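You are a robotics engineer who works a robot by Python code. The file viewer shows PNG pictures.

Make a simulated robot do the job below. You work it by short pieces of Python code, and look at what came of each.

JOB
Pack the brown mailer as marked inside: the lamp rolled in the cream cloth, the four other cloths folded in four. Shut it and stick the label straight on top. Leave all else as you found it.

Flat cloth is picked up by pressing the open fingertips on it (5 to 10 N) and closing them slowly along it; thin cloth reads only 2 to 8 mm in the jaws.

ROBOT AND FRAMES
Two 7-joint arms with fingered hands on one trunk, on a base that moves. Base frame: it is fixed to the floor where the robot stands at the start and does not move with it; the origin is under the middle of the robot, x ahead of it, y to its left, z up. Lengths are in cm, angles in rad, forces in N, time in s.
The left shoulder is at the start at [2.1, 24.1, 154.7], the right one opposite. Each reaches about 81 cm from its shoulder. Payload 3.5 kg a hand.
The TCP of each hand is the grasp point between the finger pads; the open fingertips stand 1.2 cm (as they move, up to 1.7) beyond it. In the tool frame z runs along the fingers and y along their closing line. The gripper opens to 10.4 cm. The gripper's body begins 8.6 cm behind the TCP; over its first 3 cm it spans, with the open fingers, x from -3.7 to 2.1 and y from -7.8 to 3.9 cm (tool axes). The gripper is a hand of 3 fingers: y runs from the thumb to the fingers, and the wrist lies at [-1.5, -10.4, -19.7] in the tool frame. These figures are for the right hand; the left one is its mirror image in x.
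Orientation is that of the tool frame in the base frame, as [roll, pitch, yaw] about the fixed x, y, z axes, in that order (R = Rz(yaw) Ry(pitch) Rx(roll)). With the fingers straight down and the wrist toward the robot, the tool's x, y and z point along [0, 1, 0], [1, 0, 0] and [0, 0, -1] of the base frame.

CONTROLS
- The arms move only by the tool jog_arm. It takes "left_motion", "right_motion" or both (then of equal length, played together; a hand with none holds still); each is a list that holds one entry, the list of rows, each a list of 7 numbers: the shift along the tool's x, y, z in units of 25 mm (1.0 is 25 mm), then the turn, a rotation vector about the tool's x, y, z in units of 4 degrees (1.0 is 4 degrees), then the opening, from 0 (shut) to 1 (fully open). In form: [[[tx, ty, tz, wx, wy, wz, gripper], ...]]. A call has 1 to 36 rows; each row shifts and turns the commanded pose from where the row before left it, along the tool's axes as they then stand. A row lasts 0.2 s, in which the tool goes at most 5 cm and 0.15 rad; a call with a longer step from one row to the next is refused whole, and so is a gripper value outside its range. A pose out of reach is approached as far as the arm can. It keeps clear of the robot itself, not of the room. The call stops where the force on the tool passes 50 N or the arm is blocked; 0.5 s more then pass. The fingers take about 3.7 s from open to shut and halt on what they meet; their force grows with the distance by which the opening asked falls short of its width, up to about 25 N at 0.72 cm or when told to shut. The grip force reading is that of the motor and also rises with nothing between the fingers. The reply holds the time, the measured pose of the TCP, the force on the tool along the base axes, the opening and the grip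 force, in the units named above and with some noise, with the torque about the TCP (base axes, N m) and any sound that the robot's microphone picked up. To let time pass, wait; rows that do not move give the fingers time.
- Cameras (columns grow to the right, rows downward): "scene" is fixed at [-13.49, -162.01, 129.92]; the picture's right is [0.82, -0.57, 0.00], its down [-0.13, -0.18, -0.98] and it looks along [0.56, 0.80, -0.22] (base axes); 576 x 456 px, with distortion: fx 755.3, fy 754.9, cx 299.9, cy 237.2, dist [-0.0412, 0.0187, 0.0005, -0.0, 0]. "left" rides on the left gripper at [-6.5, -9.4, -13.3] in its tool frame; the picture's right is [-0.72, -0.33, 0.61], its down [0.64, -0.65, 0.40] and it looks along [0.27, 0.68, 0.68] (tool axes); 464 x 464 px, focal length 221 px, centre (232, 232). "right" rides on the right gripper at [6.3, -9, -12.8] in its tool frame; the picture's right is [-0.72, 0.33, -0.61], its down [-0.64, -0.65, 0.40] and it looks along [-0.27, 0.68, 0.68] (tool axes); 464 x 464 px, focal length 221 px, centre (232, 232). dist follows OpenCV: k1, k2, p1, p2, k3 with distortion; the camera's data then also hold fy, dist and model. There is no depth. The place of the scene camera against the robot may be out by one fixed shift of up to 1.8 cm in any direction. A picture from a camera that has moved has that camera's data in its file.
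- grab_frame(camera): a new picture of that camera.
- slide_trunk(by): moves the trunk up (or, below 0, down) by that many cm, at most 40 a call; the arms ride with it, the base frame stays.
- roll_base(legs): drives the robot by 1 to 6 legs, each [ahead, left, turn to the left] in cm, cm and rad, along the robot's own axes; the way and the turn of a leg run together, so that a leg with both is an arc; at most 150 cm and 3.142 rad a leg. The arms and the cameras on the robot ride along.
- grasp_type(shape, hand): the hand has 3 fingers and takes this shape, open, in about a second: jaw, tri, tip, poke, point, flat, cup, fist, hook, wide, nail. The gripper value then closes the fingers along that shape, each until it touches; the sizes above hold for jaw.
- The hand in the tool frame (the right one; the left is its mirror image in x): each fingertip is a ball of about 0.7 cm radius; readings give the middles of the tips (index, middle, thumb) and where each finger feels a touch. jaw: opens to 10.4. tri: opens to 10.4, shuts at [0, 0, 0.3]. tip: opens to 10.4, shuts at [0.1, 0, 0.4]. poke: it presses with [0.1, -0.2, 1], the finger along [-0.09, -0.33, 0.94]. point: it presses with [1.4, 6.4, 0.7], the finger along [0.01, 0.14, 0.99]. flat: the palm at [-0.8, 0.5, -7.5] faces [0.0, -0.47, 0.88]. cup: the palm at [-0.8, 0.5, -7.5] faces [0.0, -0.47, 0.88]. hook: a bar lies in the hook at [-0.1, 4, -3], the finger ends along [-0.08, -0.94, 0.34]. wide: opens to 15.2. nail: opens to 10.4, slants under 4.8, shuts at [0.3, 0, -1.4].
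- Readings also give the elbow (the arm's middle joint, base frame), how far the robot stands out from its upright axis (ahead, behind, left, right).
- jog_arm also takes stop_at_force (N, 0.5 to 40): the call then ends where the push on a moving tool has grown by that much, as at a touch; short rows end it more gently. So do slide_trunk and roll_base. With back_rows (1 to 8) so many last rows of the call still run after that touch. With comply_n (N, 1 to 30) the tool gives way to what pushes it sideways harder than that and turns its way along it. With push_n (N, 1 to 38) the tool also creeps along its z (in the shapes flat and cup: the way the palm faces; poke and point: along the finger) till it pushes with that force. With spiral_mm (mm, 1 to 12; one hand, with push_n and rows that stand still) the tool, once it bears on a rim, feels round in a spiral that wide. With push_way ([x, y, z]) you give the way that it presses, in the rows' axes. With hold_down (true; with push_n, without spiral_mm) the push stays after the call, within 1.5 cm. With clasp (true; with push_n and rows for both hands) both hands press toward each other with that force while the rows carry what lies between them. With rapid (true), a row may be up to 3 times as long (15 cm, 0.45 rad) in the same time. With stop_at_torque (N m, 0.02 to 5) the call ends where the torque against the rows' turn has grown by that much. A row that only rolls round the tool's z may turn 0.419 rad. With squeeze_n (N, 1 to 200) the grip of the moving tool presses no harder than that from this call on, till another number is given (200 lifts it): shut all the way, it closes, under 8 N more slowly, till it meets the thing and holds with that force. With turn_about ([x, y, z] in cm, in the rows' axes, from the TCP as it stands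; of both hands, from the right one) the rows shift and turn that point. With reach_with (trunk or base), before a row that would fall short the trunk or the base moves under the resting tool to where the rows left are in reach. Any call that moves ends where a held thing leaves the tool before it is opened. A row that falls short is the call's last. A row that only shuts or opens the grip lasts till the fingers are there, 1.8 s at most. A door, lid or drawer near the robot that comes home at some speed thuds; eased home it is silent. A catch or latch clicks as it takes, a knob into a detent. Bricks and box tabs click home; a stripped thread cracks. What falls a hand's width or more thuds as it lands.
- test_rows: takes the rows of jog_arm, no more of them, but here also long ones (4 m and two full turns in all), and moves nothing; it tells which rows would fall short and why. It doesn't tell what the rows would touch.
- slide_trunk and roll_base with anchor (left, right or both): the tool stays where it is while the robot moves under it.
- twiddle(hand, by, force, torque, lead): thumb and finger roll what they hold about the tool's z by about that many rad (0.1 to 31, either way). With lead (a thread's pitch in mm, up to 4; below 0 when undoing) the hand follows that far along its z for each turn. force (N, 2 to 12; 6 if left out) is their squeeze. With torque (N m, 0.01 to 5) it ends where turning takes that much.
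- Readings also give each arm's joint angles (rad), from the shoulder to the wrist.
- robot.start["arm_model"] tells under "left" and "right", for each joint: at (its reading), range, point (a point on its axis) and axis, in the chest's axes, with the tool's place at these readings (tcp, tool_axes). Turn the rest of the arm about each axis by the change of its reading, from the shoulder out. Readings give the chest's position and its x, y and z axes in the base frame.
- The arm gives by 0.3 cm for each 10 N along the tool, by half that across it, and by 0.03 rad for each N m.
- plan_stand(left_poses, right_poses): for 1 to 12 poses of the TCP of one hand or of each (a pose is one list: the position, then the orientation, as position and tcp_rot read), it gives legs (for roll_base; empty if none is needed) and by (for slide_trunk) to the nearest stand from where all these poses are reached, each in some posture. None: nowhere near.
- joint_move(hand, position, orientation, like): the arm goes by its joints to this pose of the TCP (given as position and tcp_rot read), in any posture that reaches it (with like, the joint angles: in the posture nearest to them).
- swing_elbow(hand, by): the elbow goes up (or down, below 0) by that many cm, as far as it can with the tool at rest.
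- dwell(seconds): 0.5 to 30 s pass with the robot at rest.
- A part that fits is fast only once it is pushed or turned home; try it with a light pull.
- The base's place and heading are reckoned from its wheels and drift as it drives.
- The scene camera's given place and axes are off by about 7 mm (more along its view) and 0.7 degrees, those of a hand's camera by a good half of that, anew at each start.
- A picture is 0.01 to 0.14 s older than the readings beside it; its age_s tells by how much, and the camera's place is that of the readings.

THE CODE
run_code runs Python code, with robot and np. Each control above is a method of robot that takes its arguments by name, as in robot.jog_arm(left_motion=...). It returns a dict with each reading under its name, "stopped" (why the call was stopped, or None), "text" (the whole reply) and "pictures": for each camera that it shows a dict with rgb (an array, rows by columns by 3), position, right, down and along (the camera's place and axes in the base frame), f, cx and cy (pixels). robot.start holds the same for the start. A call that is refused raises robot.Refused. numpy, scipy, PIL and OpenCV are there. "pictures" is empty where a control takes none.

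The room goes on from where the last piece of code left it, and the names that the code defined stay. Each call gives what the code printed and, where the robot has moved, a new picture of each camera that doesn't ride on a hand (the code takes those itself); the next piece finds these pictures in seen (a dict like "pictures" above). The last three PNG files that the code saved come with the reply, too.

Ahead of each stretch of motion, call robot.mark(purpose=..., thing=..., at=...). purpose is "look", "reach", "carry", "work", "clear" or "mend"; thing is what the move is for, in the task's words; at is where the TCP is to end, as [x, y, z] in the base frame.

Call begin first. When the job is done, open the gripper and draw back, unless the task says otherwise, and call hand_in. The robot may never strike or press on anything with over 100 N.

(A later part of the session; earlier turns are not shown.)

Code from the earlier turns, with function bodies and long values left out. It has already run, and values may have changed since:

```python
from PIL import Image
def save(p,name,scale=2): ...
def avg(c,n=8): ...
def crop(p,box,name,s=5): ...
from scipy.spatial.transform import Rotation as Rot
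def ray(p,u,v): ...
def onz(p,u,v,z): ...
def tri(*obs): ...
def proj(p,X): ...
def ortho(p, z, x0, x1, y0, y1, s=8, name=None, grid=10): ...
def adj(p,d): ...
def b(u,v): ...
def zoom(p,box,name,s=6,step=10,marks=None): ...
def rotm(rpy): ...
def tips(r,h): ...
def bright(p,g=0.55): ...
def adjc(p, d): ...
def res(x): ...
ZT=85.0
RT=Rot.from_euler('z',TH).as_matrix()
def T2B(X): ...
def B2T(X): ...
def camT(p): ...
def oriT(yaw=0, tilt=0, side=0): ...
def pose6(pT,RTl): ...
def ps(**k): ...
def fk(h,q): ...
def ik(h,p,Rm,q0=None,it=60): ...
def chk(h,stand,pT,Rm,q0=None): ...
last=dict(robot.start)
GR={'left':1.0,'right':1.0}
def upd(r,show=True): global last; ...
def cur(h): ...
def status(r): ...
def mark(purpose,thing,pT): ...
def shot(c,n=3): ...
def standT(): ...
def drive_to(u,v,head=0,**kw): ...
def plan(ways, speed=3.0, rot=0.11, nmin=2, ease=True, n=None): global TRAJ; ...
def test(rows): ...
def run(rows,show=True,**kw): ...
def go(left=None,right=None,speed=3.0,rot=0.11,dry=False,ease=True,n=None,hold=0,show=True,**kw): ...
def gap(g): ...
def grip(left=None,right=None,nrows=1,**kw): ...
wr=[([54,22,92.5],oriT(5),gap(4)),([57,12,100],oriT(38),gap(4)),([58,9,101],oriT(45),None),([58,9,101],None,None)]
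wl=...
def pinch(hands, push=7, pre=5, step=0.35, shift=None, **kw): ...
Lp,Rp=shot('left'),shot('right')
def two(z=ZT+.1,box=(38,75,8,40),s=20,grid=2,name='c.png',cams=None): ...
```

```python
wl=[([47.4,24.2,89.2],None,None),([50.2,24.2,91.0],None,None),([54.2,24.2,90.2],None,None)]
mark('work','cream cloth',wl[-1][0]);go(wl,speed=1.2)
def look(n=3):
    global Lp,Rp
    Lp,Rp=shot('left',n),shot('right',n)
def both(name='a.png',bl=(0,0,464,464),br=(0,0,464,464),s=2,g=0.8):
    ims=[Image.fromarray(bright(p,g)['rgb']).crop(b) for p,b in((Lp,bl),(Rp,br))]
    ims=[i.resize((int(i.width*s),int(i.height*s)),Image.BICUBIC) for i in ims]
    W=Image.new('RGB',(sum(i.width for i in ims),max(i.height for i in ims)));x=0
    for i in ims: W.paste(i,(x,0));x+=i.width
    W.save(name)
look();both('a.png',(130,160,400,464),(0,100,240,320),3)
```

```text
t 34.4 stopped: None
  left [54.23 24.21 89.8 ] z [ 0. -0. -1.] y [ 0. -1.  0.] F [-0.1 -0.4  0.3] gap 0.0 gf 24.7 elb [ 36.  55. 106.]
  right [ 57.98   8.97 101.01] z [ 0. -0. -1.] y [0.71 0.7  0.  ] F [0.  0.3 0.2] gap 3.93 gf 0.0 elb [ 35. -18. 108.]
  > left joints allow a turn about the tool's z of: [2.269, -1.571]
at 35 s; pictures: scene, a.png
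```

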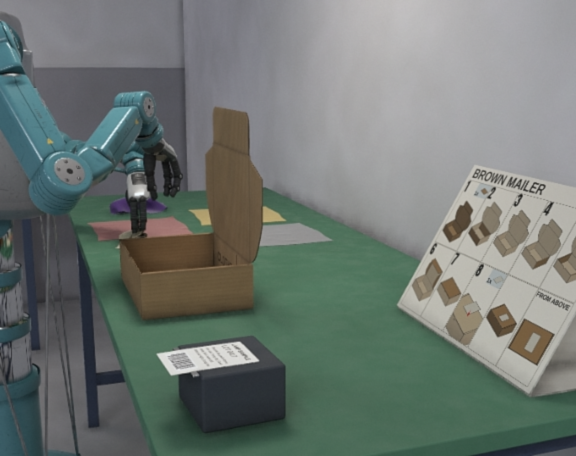

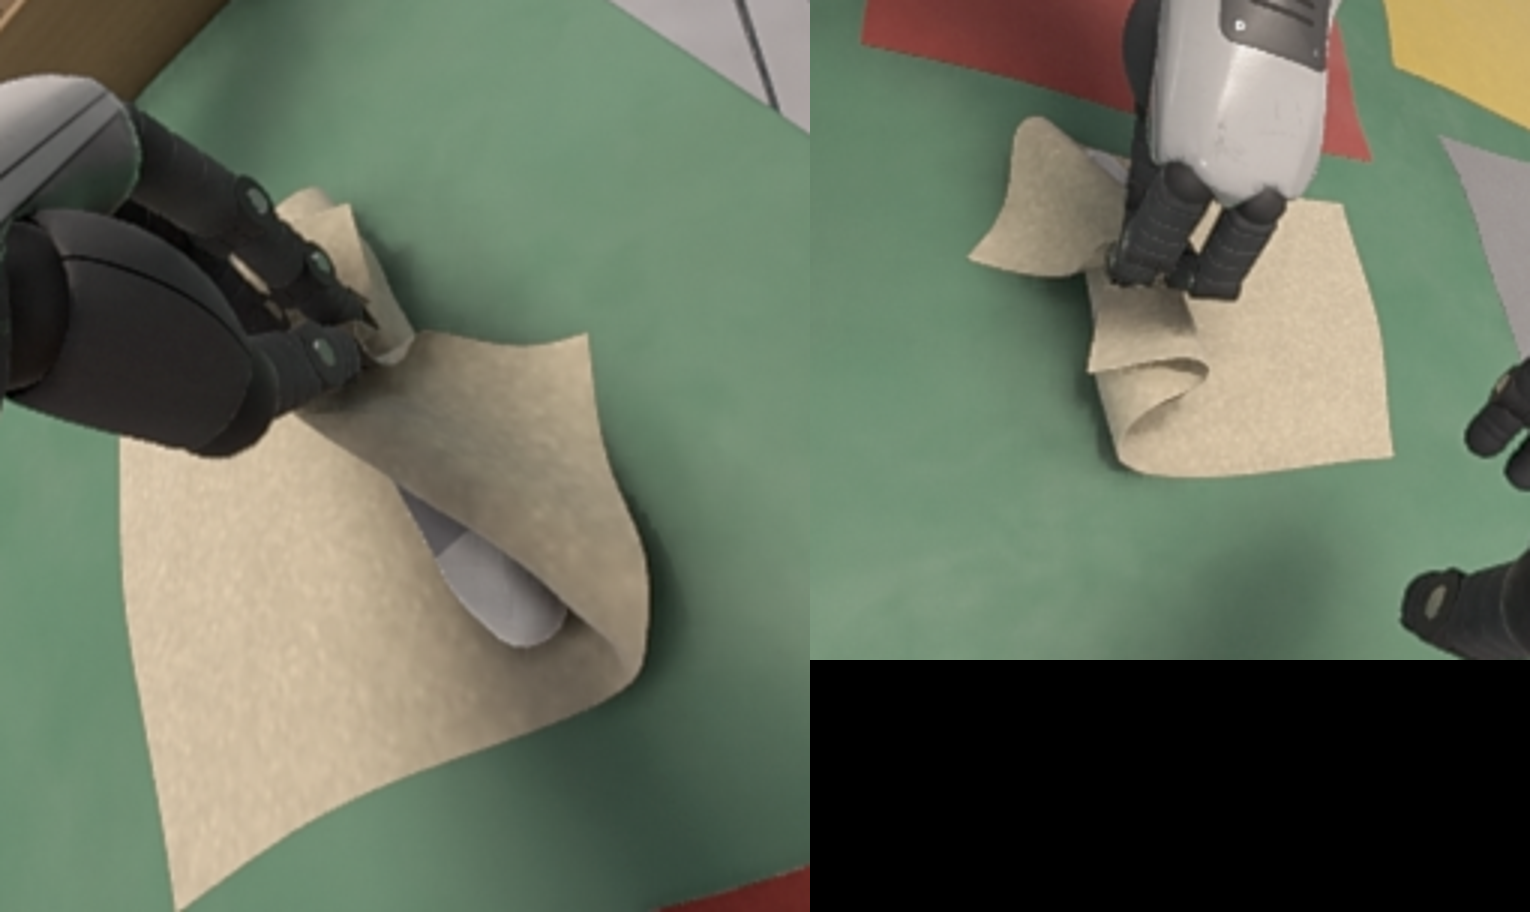

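```python
print('Lcorner',tri((Lp,326,271.7),(Rp,52.7,186.7)),'Rcorner',tri((Lp,246.7,228.3),(Rp,93.3,224)))
print('dome',onz(Lp,130+525/3,160+645/3,86.1))
two(box=(40,72,8,40))
def rv(deg): return Rot.from_euler('y',deg,degrees=True).as_matrix()   # + : top moves forward
for an in(40,55,70):
    go([([55.5,24.2,89.3],rv(an/2)@oriT(-90),None),([56.5,24.2,88],rv(an)@oriT(-90),None)],dry=True)
```

```text
Lcorner (array([48.79, 25.8 , 84.98]), [0.13, 0.13]) Rcorner (array([51.93, 19.24, 88.1 ]), [0.2, 0.2])
dome [53.934 31.217 86.1  ]
TEST 9 rows: every row is in reach
left fingertips at the last pose, as now bent (base frame): [[59.7, 7.8, 88.2], [61.6, 8.2, 87.3], [60.7, 8.7, 88.1]]
TEST 11 rows: left hand would fall short: row 10 (row 10: the arm is stretched; short by 0.4 cm and 0.07 rad; the last pose is in reach with the trunk moved by -10.0 cm; with reach_with the robot looks for a place from which the rows are in reach)
left fingertips at the last pose, as now bent (base frame): [[59.8, 7.7, 88.5], [61.4, 8.3, 87.1], [60.7, 8.7, 88.2]]
TEST 14 rows: left hand would fall short: row 11, 12, 13 (row 11: the arm is stretched; short by 0.4 cm and 0.087 rad; the last pose is in reach with the trunk moved by -15.0 cm; with reach_with the robot looks for a place from which the rows are in reach)
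left fingertips at the last pose, as now bent (base frame): [[60.0, 7.7, 88.7], [61.1, 8.3, 87.0], [60.7, 8.6, 88.2]]
at 35 s; pictures: scene, c.png
```

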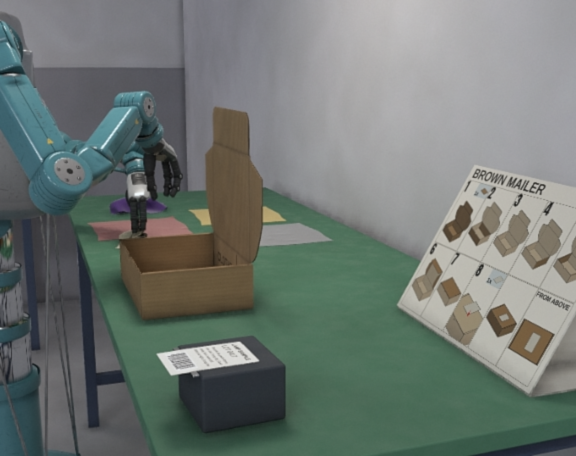

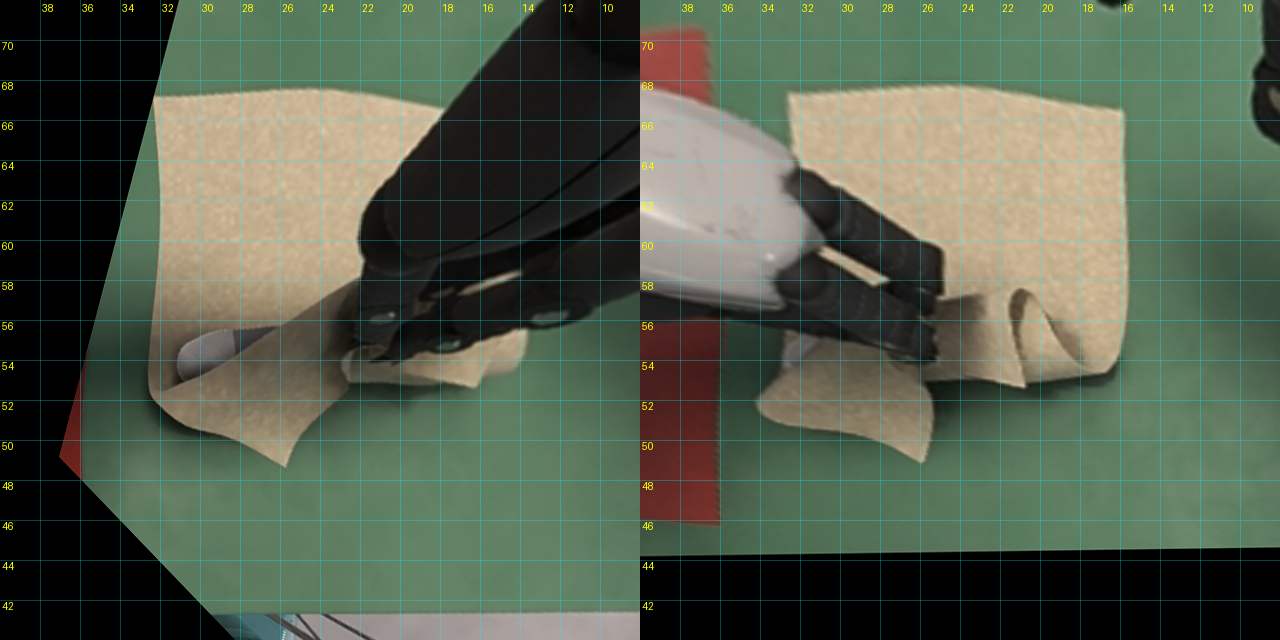

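```python
def cur(h):
    p=B2T(last[h+'_position']);F=B2T(last[h+'_force'])
    if F[2]>2.5: p=p-[0,0,0.05*F[2]]
    return p,RT.T@rotm(last[h+'_tcp_rot'])
wl=[([51.5,24.2,92.0],None,None),([47.5,24.2,90.5],None,None),([44.8,24.2,86.7],None,None)]
r=go(wl,speed=1.5,dry=True)
if 'every row' in r['text']:
    mark('mend','cream cloth',wl[-1][0]);go(wl,speed=1.5)
    look();both('a.png',(130,160,400,464),(0,100,240,320),3);two(box=(38,72,8,40))
```

```text
TEST 11 rows: every row is in reach
left fingertips at the last pose, as now bent (base frame): [[48.5, 10.9, 86.3], [50.6, 11.2, 86.6], [49.4, 11.8, 86.6]]
t 37.1 stopped: None
  left [44.76 24.26 86.7 ] z [ 0. -0. -1.] y [ 0. -1.  0.] F [ 0.4 -0.2  0.6] gap 0.0 gf 24.9 elb [ 30.  57. 105.]
  right [ 57.98   8.97 101.01] z [ 0. -0. -1.] y [0.71 0.7  0.  ] F [0.2 0.1 0.2] gap 3.93 gf 0.1 elb [ 35. -18. 108.]
  > left joints allow a turn about the tool's z of: [3.665, -1.047]
at 37 s; pictures: scene, a.png, c.png
```

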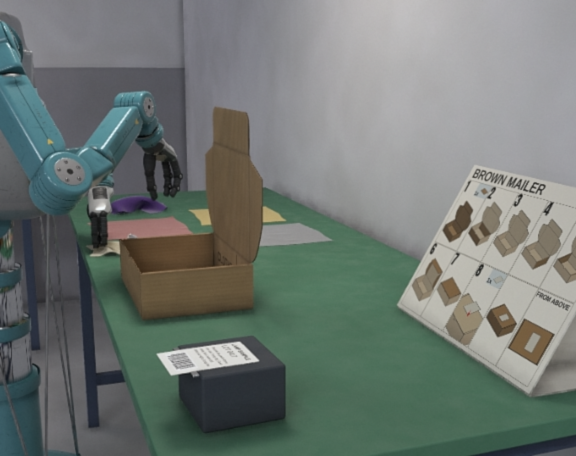

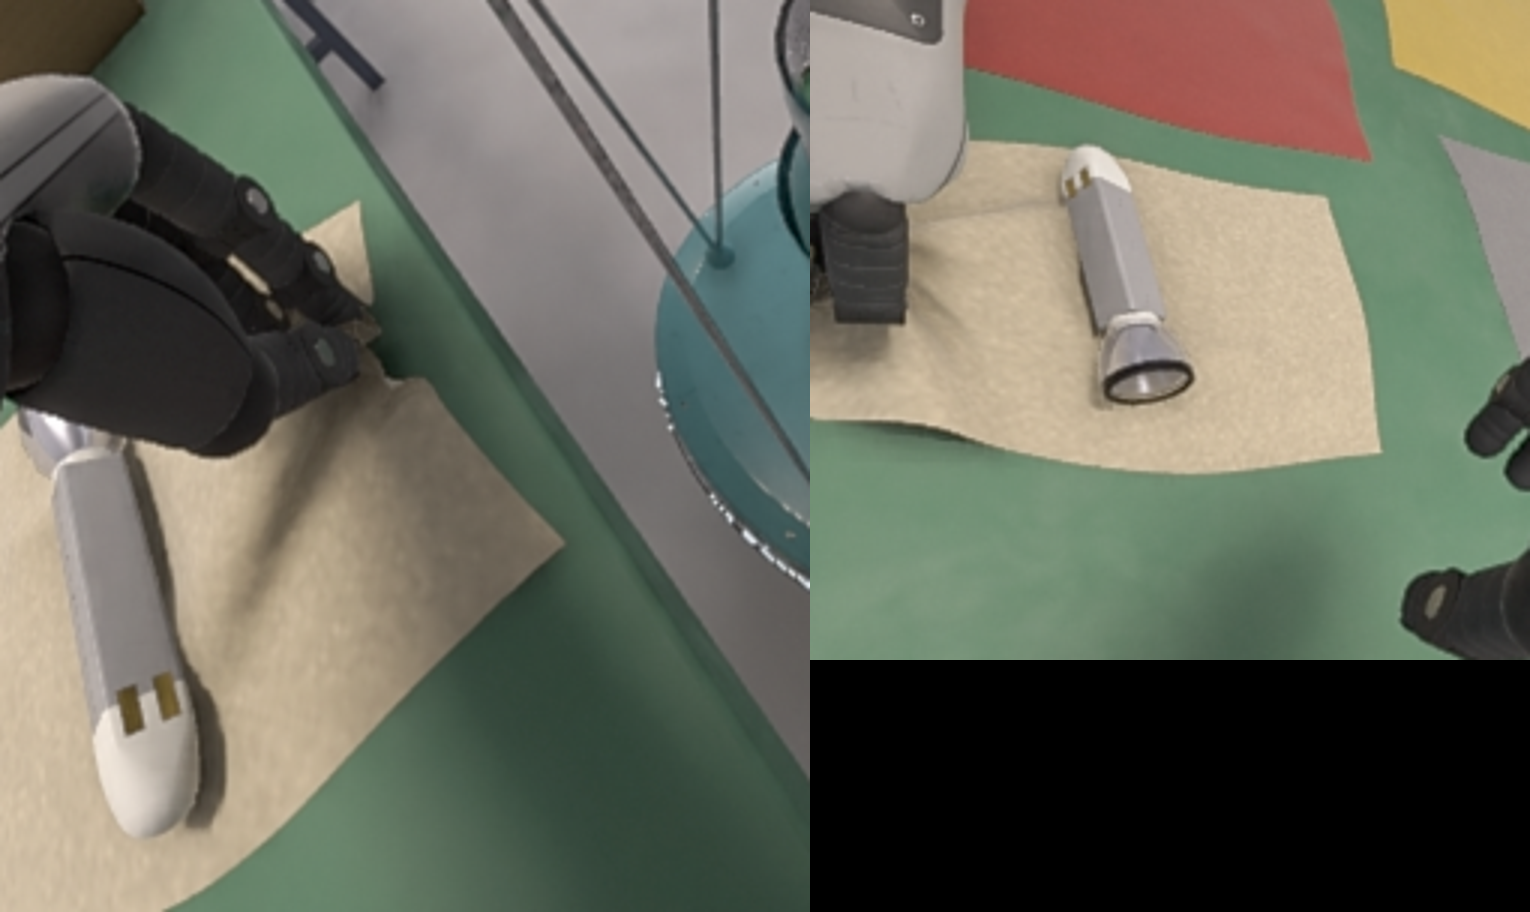

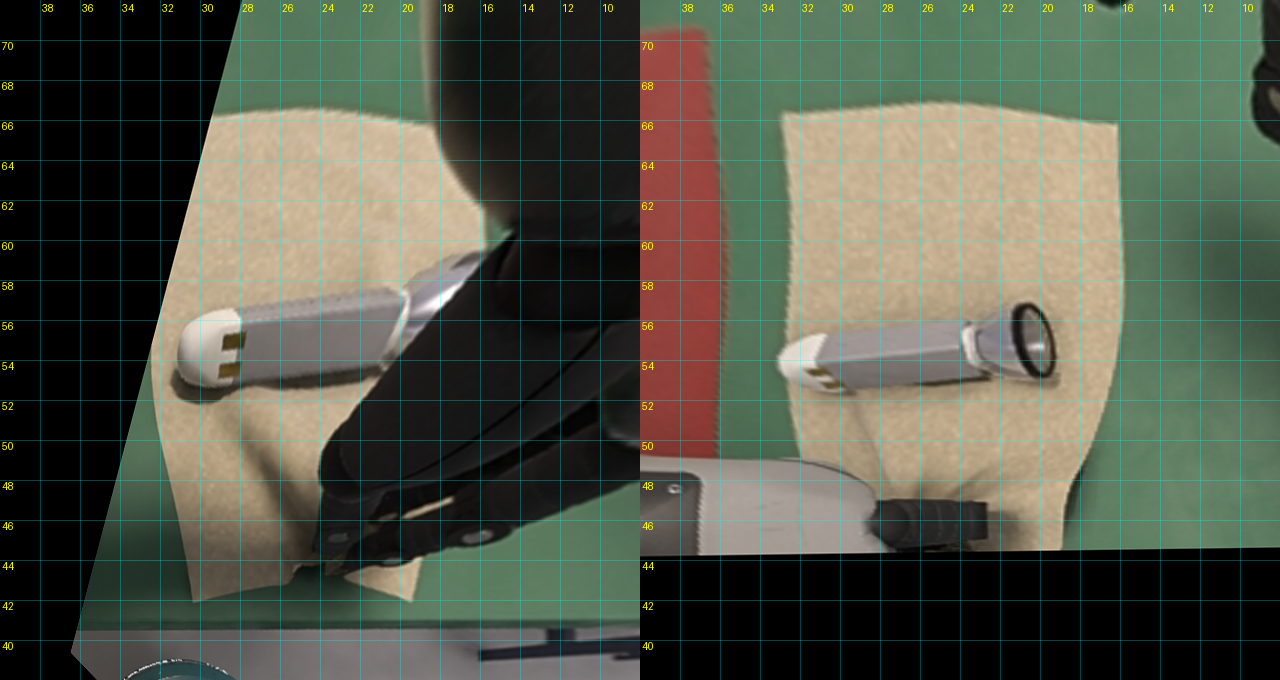

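```python
mark('mend','cream cloth',[44.8,24.2,86.1])
go([([44.8,24.2,86.1],None,0),([44.8,24.2,86.1],None,gap(4.5)),([45,24.8,88.3],None,None)],speed=1.0,hold=1)
look();both('a.png',(130,160,400,464),(0,100,240,320),3);two(box=(38,72,8,40))
```

```text
t 40.8 stopped: None
  left [45.06 24.79 88.32] z [ 0. -0. -1.] y [ 0. -1.  0.] F [ 0.4 -0.2 -0.2] gap 4.28 gf 0.1 elb [ 30.  58. 106.]
  right [ 57.97   8.96 101.01] z [ 0. -0. -1.] y [0.71 0.7  0.  ] F [0.2 0.5 0.2] gap 3.93 gf 0.0 elb [ 35. -18. 108.]
  > left joints allow a turn about the tool's z of: [3.491, -1.047]
at 41 s; pictures: scene, a.png, c.png
```

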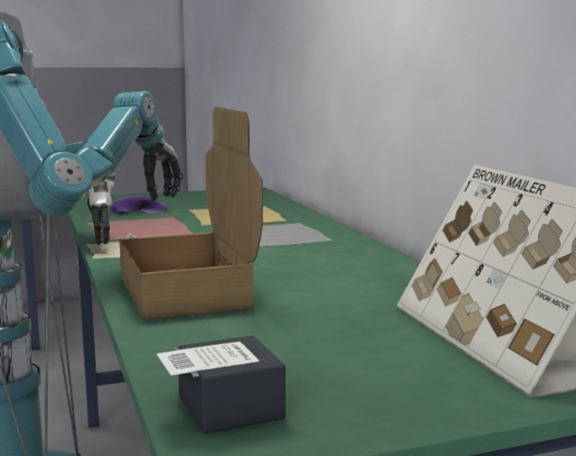

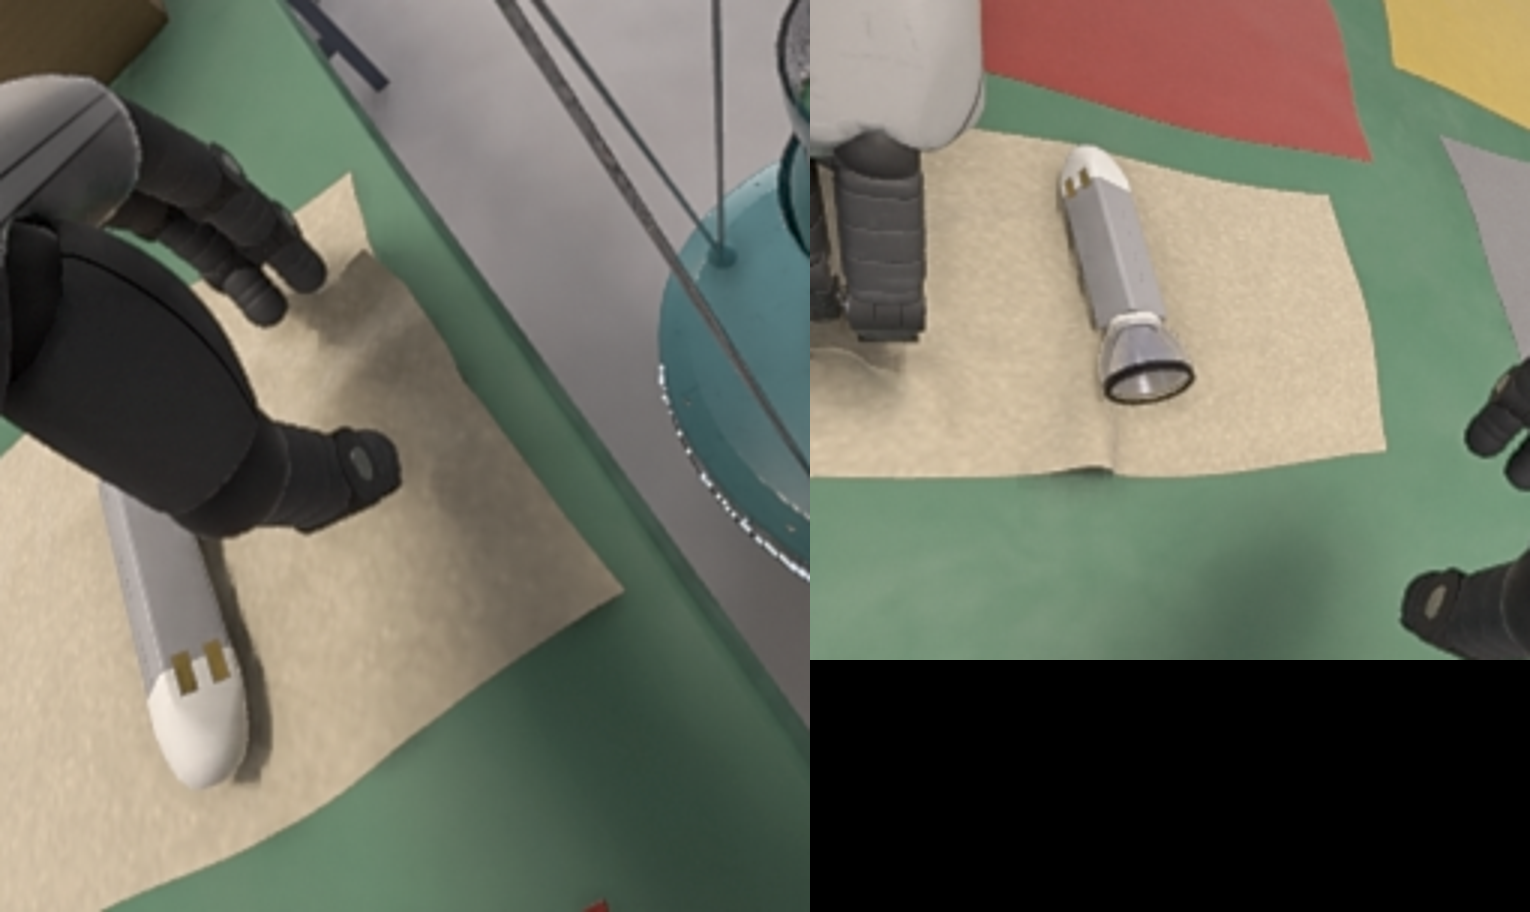

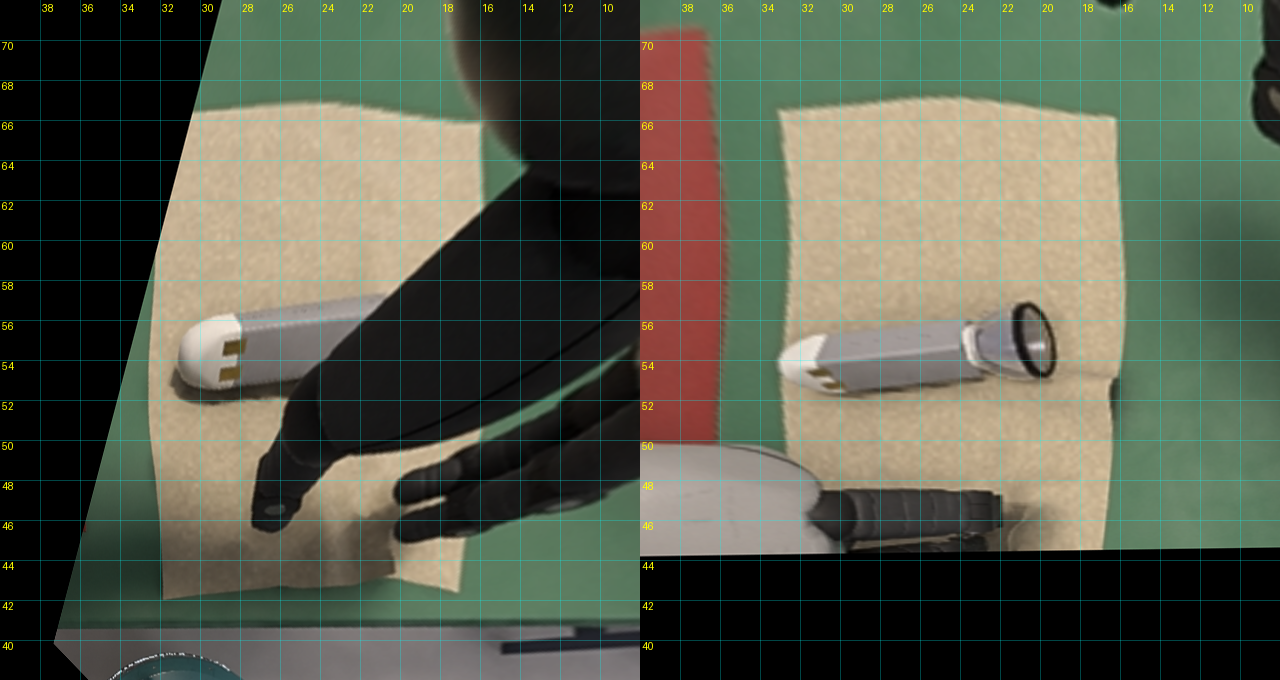

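```python
for yw in(20,30,40):
    wl=[([45,31,90],oriT(-yw-15),gap(2.5)),([44.8,31,86.7],oriT(-yw),None)]
    wr=[([47,15,91],oriT(yw),gap(2.5)),([45,18.2,86.7],oriT(yw),None)]
    go(wl,wr,dry=True)
    ps(left_poses=[pose6([44.8,31,86.2],oriT(-yw)),pose6([66,31,86.2],oriT(-yw))],right_poses=[pose6([45,18.2,86.2],oriT(yw)),pose6([66,18.2,86.2],oriT(yw))])
```

```text
TEST 14 rows: right hand would fall short: row 10, 11, 12 (row 10: the arm would meet the robot's body; short by 1.4 cm and 0.0 rad; the last pose is in reach with the trunk moved by 5.0 cm; with reach_with the robot looks for a place from which the rows are in reach)
left fingertips at the last pose, as now bent (base frame): [[53.5, 15.8, 86.3], [54.4, 17.2, 86.3], [48.9, 19.7, 86.4]]
right fingertips at the last pose, as now bent (base frame): [[50.8, 6.4, 86.3], [50.9, 4.7, 86.3], [45.4, 5.4, 86.4]]
legs: [[-7.5, 0.0, 0.0]]
by: -10.0
TEST 12 rows: every row is in reach
left fingertips at the last pose, as now bent (base frame): [[53.1, 15.4, 86.3], [54.2, 16.7, 86.3], [49.3, 20.1, 86.4]]
right fingertips at the last pose, as now bent (base frame): [[50.6, 6.9, 86.3], [51.0, 5.2, 86.3], [45.4, 4.9, 86.4]]
legs: []
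by: 0.0
TEST 10 rows: every row is in reach
left fingertips at the last pose, as now bent (base frame): [[52.6, 15.2, 86.3], [53.9, 16.2, 86.3], [49.7, 20.5, 86.4]]
right fingertips at the last pose, as now bent (base frame): [[50.4, 7.3, 86.3], [51.1, 5.7, 86.3], [45.6, 4.4, 86.5]]
legs: []
by: 0.0
at 41 s; pictures: scene
```

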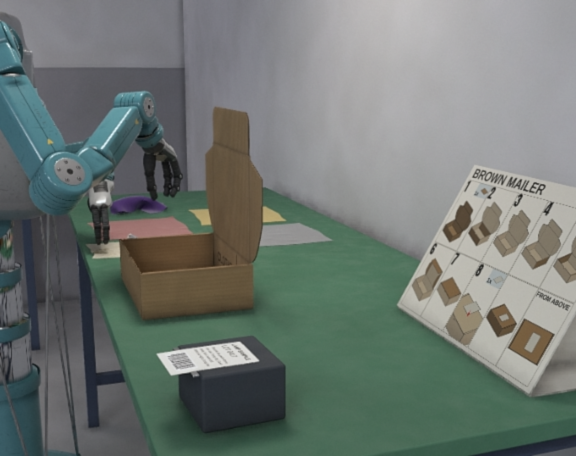

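```python
wl=[([44.8,29.6,89],oriT(-45),gap(3.2)),([44.7,30.1,88.2],oriT(-30),gap(2.8)),([44.7,30.1,86.7],None,None)]
wr=[([48,15.5,93],oriT(34),gap(3.2)),([45.0,18.9,88.6],oriT(30),gap(2.8)),([45.0,18.9,86.7],None,None)]
r=go(wl,wr,dry=True,speed=2.5)
if 'every row' in r['text']:
    mark('reach','cream cloth',wr[-1][0]);go(wl,wr,speed=2.5)
    look();both('a.png',(80,130,400,464),(40,130,360,464),2.4);two(box=(38,72,8,40))
```

```text
TEST 13 rows: right hand would fall short: row 9, 10, 11 (row 9: the arm would meet the robot's body; short by 1.7 cm and 0.017 rad; another posture of the arm reaches the last pose; with reach_with the robot looks for a place from which the rows are in reach)
left fingertips at the last pose, as now bent (base frame): [[52.7, 14.6, 86.3], [53.9, 15.9, 86.3], [49.0, 19.3, 86.4]]
right fingertips at the last pose, as now bent (base frame): [[50.8, 7.6, 86.3], [51.3, 5.9, 86.3], [45.7, 5.6, 86.4]]
at 41 s; pictures: scene
```

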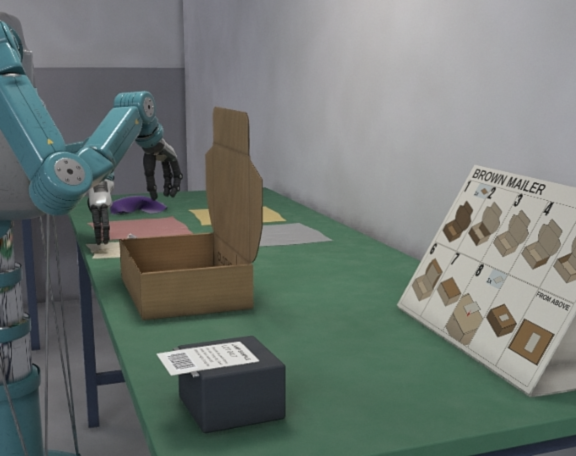

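```python
mark('reach','cream cloth',[41,28.5,88.3]);drive_to(16,24)
wl=[([44.0,29.8,89],oriT(-45),gap(3.2)),([44.7,30.1,88.2],oriT(-30),gap(2.8)),([44.7,30.1,86.7],None,None)]
wr=[([47.5,16.5,93],oriT(34),gap(3.2)),([45.0,18.9,88.6],oriT(30),gap(2.8)),([45.0,18.9,86.7],None,None)]
r=go(wl,wr,dry=True,speed=2.5)
if 'every row' in r['text']:
    mark('reach','cream cloth',wr[-1][0]);go(wl,wr,speed=2.5)
look();both('a.png',(80,130,400,464),(40,130,360,464),2.4);two(box=(38,72,8,40))
```

```text
t 42.0 stopped: None
  left [40.94 28.57 88.31] z [ 0. -0. -1.] y [ 0. -1.  0.] F [-0.1  0.2  0.2] gap 4.3 gf 0.1 elb [ 26.  61. 106.]
  right [ 53.87  12.76 101.05] z [ 0. -0. -1.] y [0.71 0.7  0.  ] F [-0.1 -0.  -0.1] gap 3.93 gf 0.0 elb [ 31. -14. 108.]
stand (array([15.837, 24.272]), np.float64(0.0005642381551184128)) [23.77, 18.52, 132.38]
TEST 13 rows: every row is in reach
left fingertips at the last pose, as now bent (base frame): [[52.8, 14.5, 86.3], [53.9, 15.8, 86.3], [49.0, 19.2, 86.4]]
right fingertips at the last pose, as now bent (base frame): [[50.9, 7.4, 86.3], [51.3, 5.8, 86.3], [45.7, 5.5, 86.4]]
t 45.0 stopped: None
  left [44.71 30.05 86.68] z [-0.  0. -1.] y [ 0.87 -0.5  -0.  ] F [-0.3  0.6  0.4] gap 2.96 gf 0.2 elb [ 15.  54. 103.]
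  right [45.   18.83 86.71] z [ 0.  0. -1.] y [0.87 0.5  0.  ] F [0.5 0.2 0.4] gap 2.92 gf 0.0 elb [ 19.  -9. 103.]
  > left joints allow a turn about the tool's z of: [4.712, -0.349]
  > right joints allow a turn about the tool's z of: [0.524, -4.712]
at 45 s; pictures: scene, a.png, c.png
```

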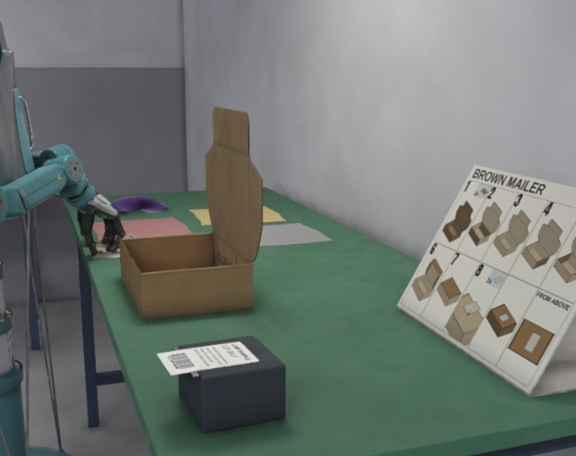

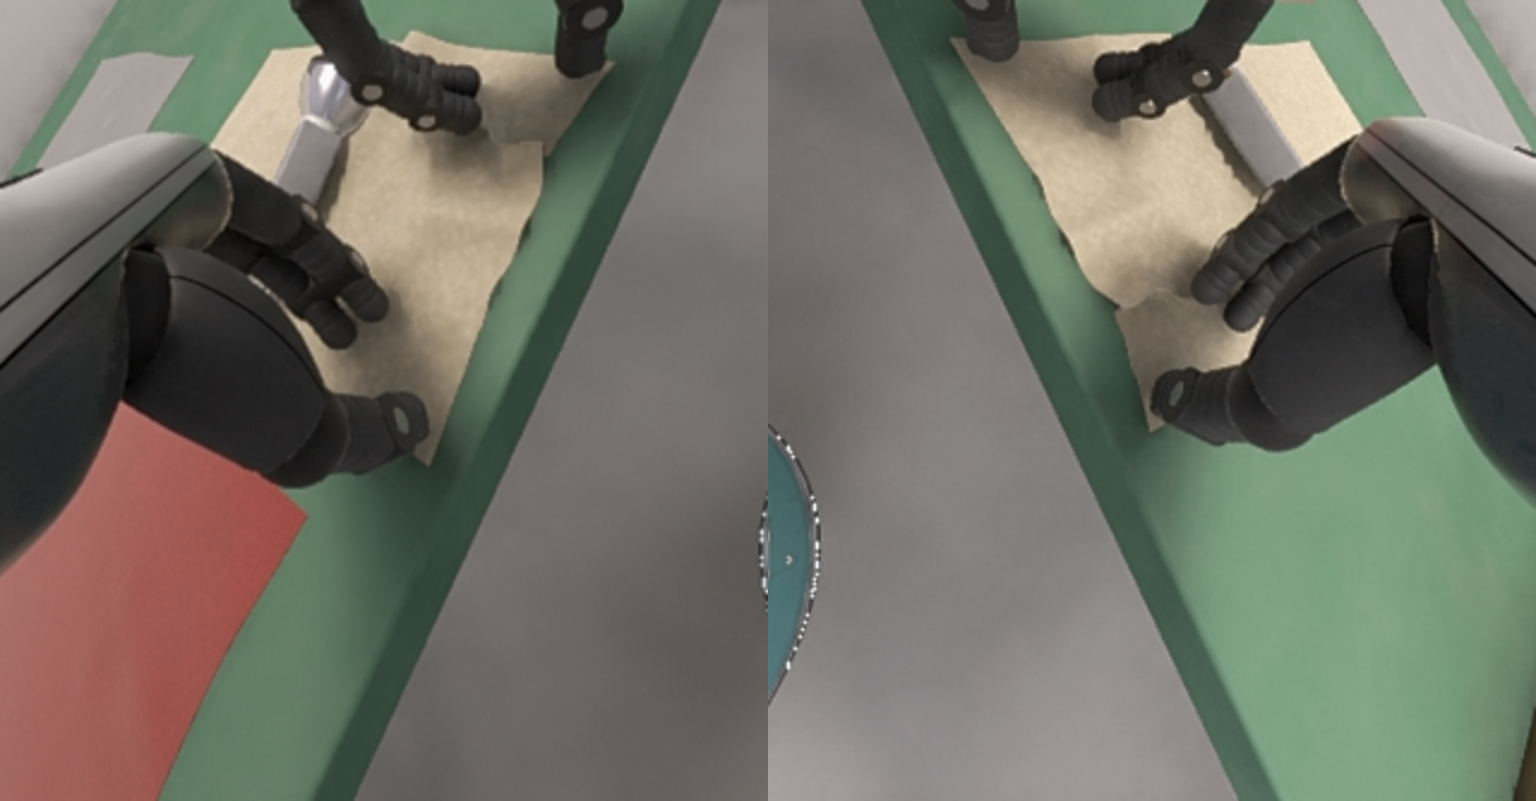

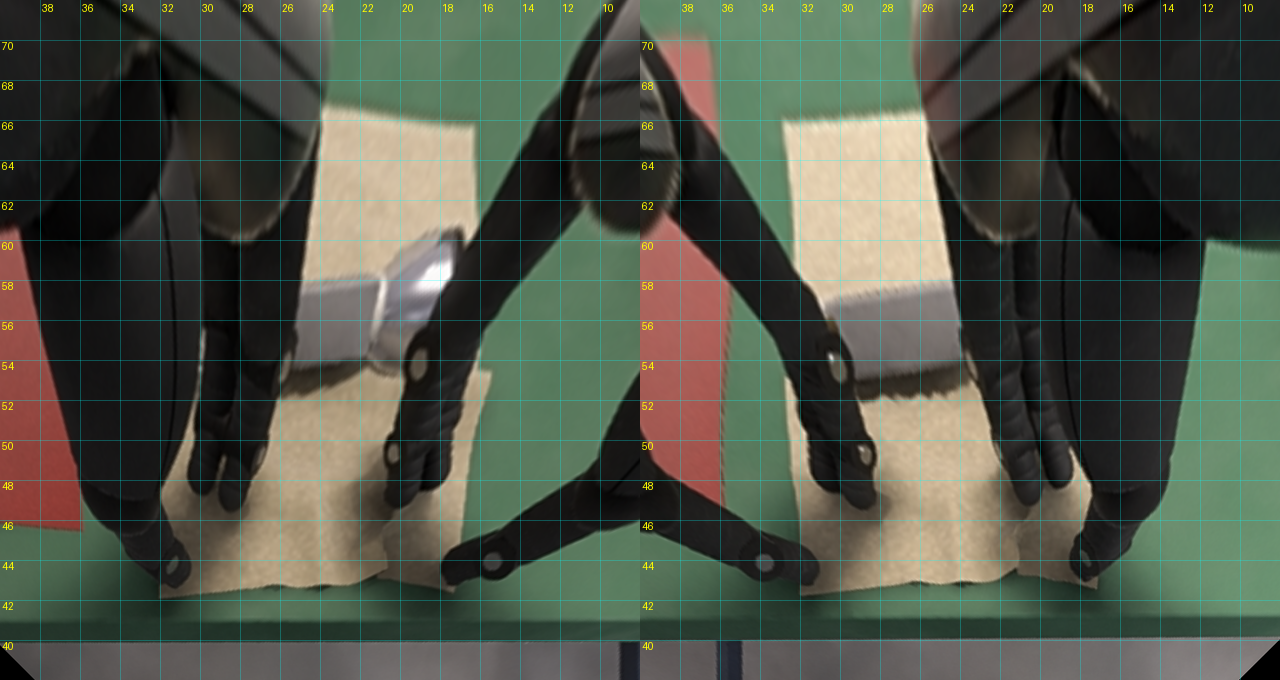

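```python
mark('work','cream cloth',[45,18.9,86.1])
pinch(['left','right'],pre=4);print(last['left_fingertips'],last['right_fingertips'])
look();both('a.png',(80,130,400,464),(40,130,360,464),2.4);two(box=(38,72,8,40))
```

```text
t 50.1 stopped: None
  left [44.81 29.98 85.69] z [-0. -0. -1.] y [ 0.87 -0.5   0.  ] F [ 2.  -0.9  5.6] gap 0.22 gf 25.0 elb [ 15.  54. 103.]
  right [45.06 18.88 85.72] z [ 0.  0. -1.] y [0.87 0.5  0.01] F [0.3 1.5 6.6] gap 0.49 gf 9.7 elb [ 19. -10. 103.]
  > left_mean force: [0.18, 0.13, 6.14]
  > left_touch: [[-1.01, 0.47, 1.03], -, -]
  > right_mean force: [0.78, 0.14, 6.07]
  > left joints allow a turn about the tool's z of: [4.712, -0.349]
  > right joints allow a turn about the tool's z of: [0.524, -4.712]
[[-1.27, 0.29, 0.13], [1.09, 0.24, 0.02], [0.03, 0.35, -0.21]] [[0.49, 0.59, 0.26], [-1.18, 0.72, 0.19], [-0.15, -0.2, 0.02]]
at 52 s; pictures: scene, a.png, c.png
```

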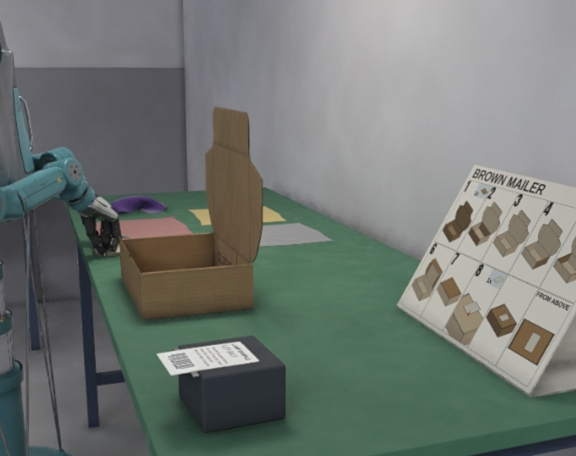

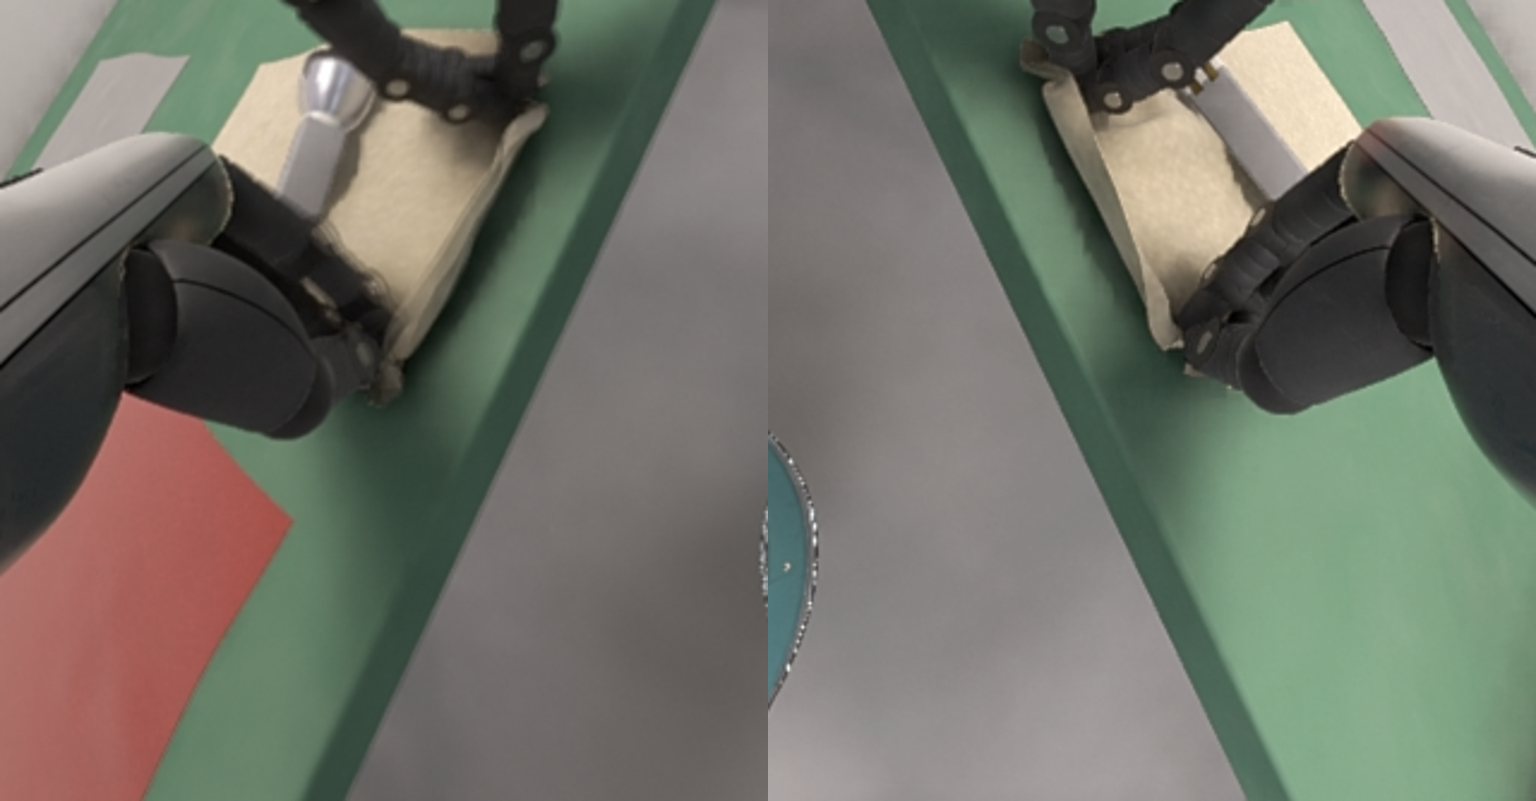

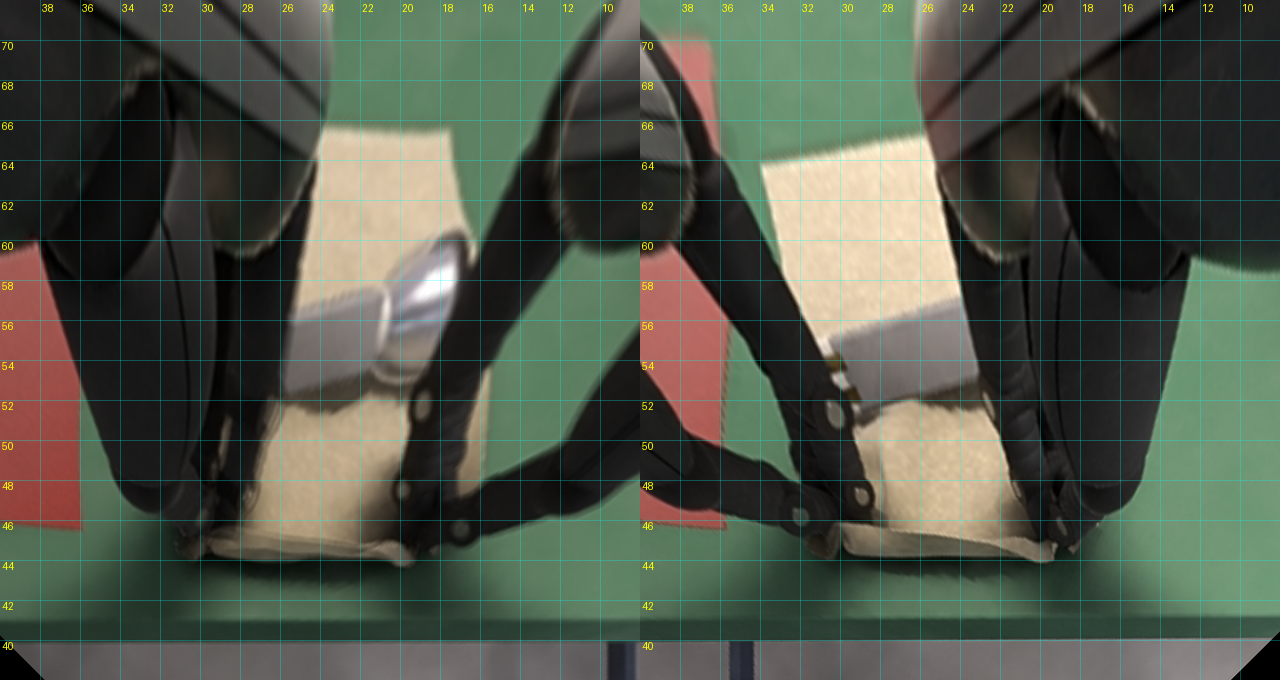

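```python
wl=[([46.0,30.1,89],rv(4)@oriT(-30),None),([50,30.2,91.1],rv(10)@oriT(-30),None),([54,30.3,90.2],rv(17)@oriT(-30),None),([55.7,30.3,88.2],rv(22)@oriT(-30),None)]
wr=[([46.8,18.9,89.6],rv(4)@oriT(30),None),([51.6,19,92.2],rv(10)@oriT(30),None),([56,19.1,91.2],rv(17)@oriT(30),None),([57.8,19.1,88.6],rv(22)@oriT(30),None)]
r=go(wl,wr,dry=True,speed=1.5)
if 'every row' in r['text']:
    mark('work','cream cloth',wr[-1][0]);go(wl,wr,speed=1.5)
look();both('a.png',(80,130,400,464),(40,130,360,464),2.4);two(box=(38,72,8,40))
```

```text
TEST 14 rows: every row is in reach
left fingertips at the last pose, as now bent (base frame): [[61.4, 13.5, 87.9], [62.6, 15.0, 87.6], [62.1, 14.4, 88.2]]
right fingertips at the last pose, as now bent (base frame): [[61.0, 3.6, 88.3], [61.5, 2.1, 88.0], [60.6, 2.8, 88.6]]
t 55.9 stopped: stopped in row 4 (right hand): the held thing left the tool; the commanded pose is now the measured one
  left [45.64 30.16 88.56] z [-0.05  0.01 -1.  ] y [ 0.87 -0.5  -0.05] F [-0.2 -0.1 -0.1] gap 0.01 gf 25.3 elb [ 17.  54. 103.]
  right [46.28 18.79 88.97] z [-0.06 -0.   -1.  ] y [ 0.86  0.5  -0.05] F [0.7 0.3 0.1] gap 0.0 gf 2.7 elb [ 22.  -9. 103.]
  > left joints allow a turn about the tool's z of: [4.363, -0.349]
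  > right joints allow a turn about the tool's z of: [0.698, -4.189]
  > stopped in row 4 (right hand): the held thing left the tool; the commanded pose is now the measured one
at 58 s; pictures: scene, a.png, c.png
```

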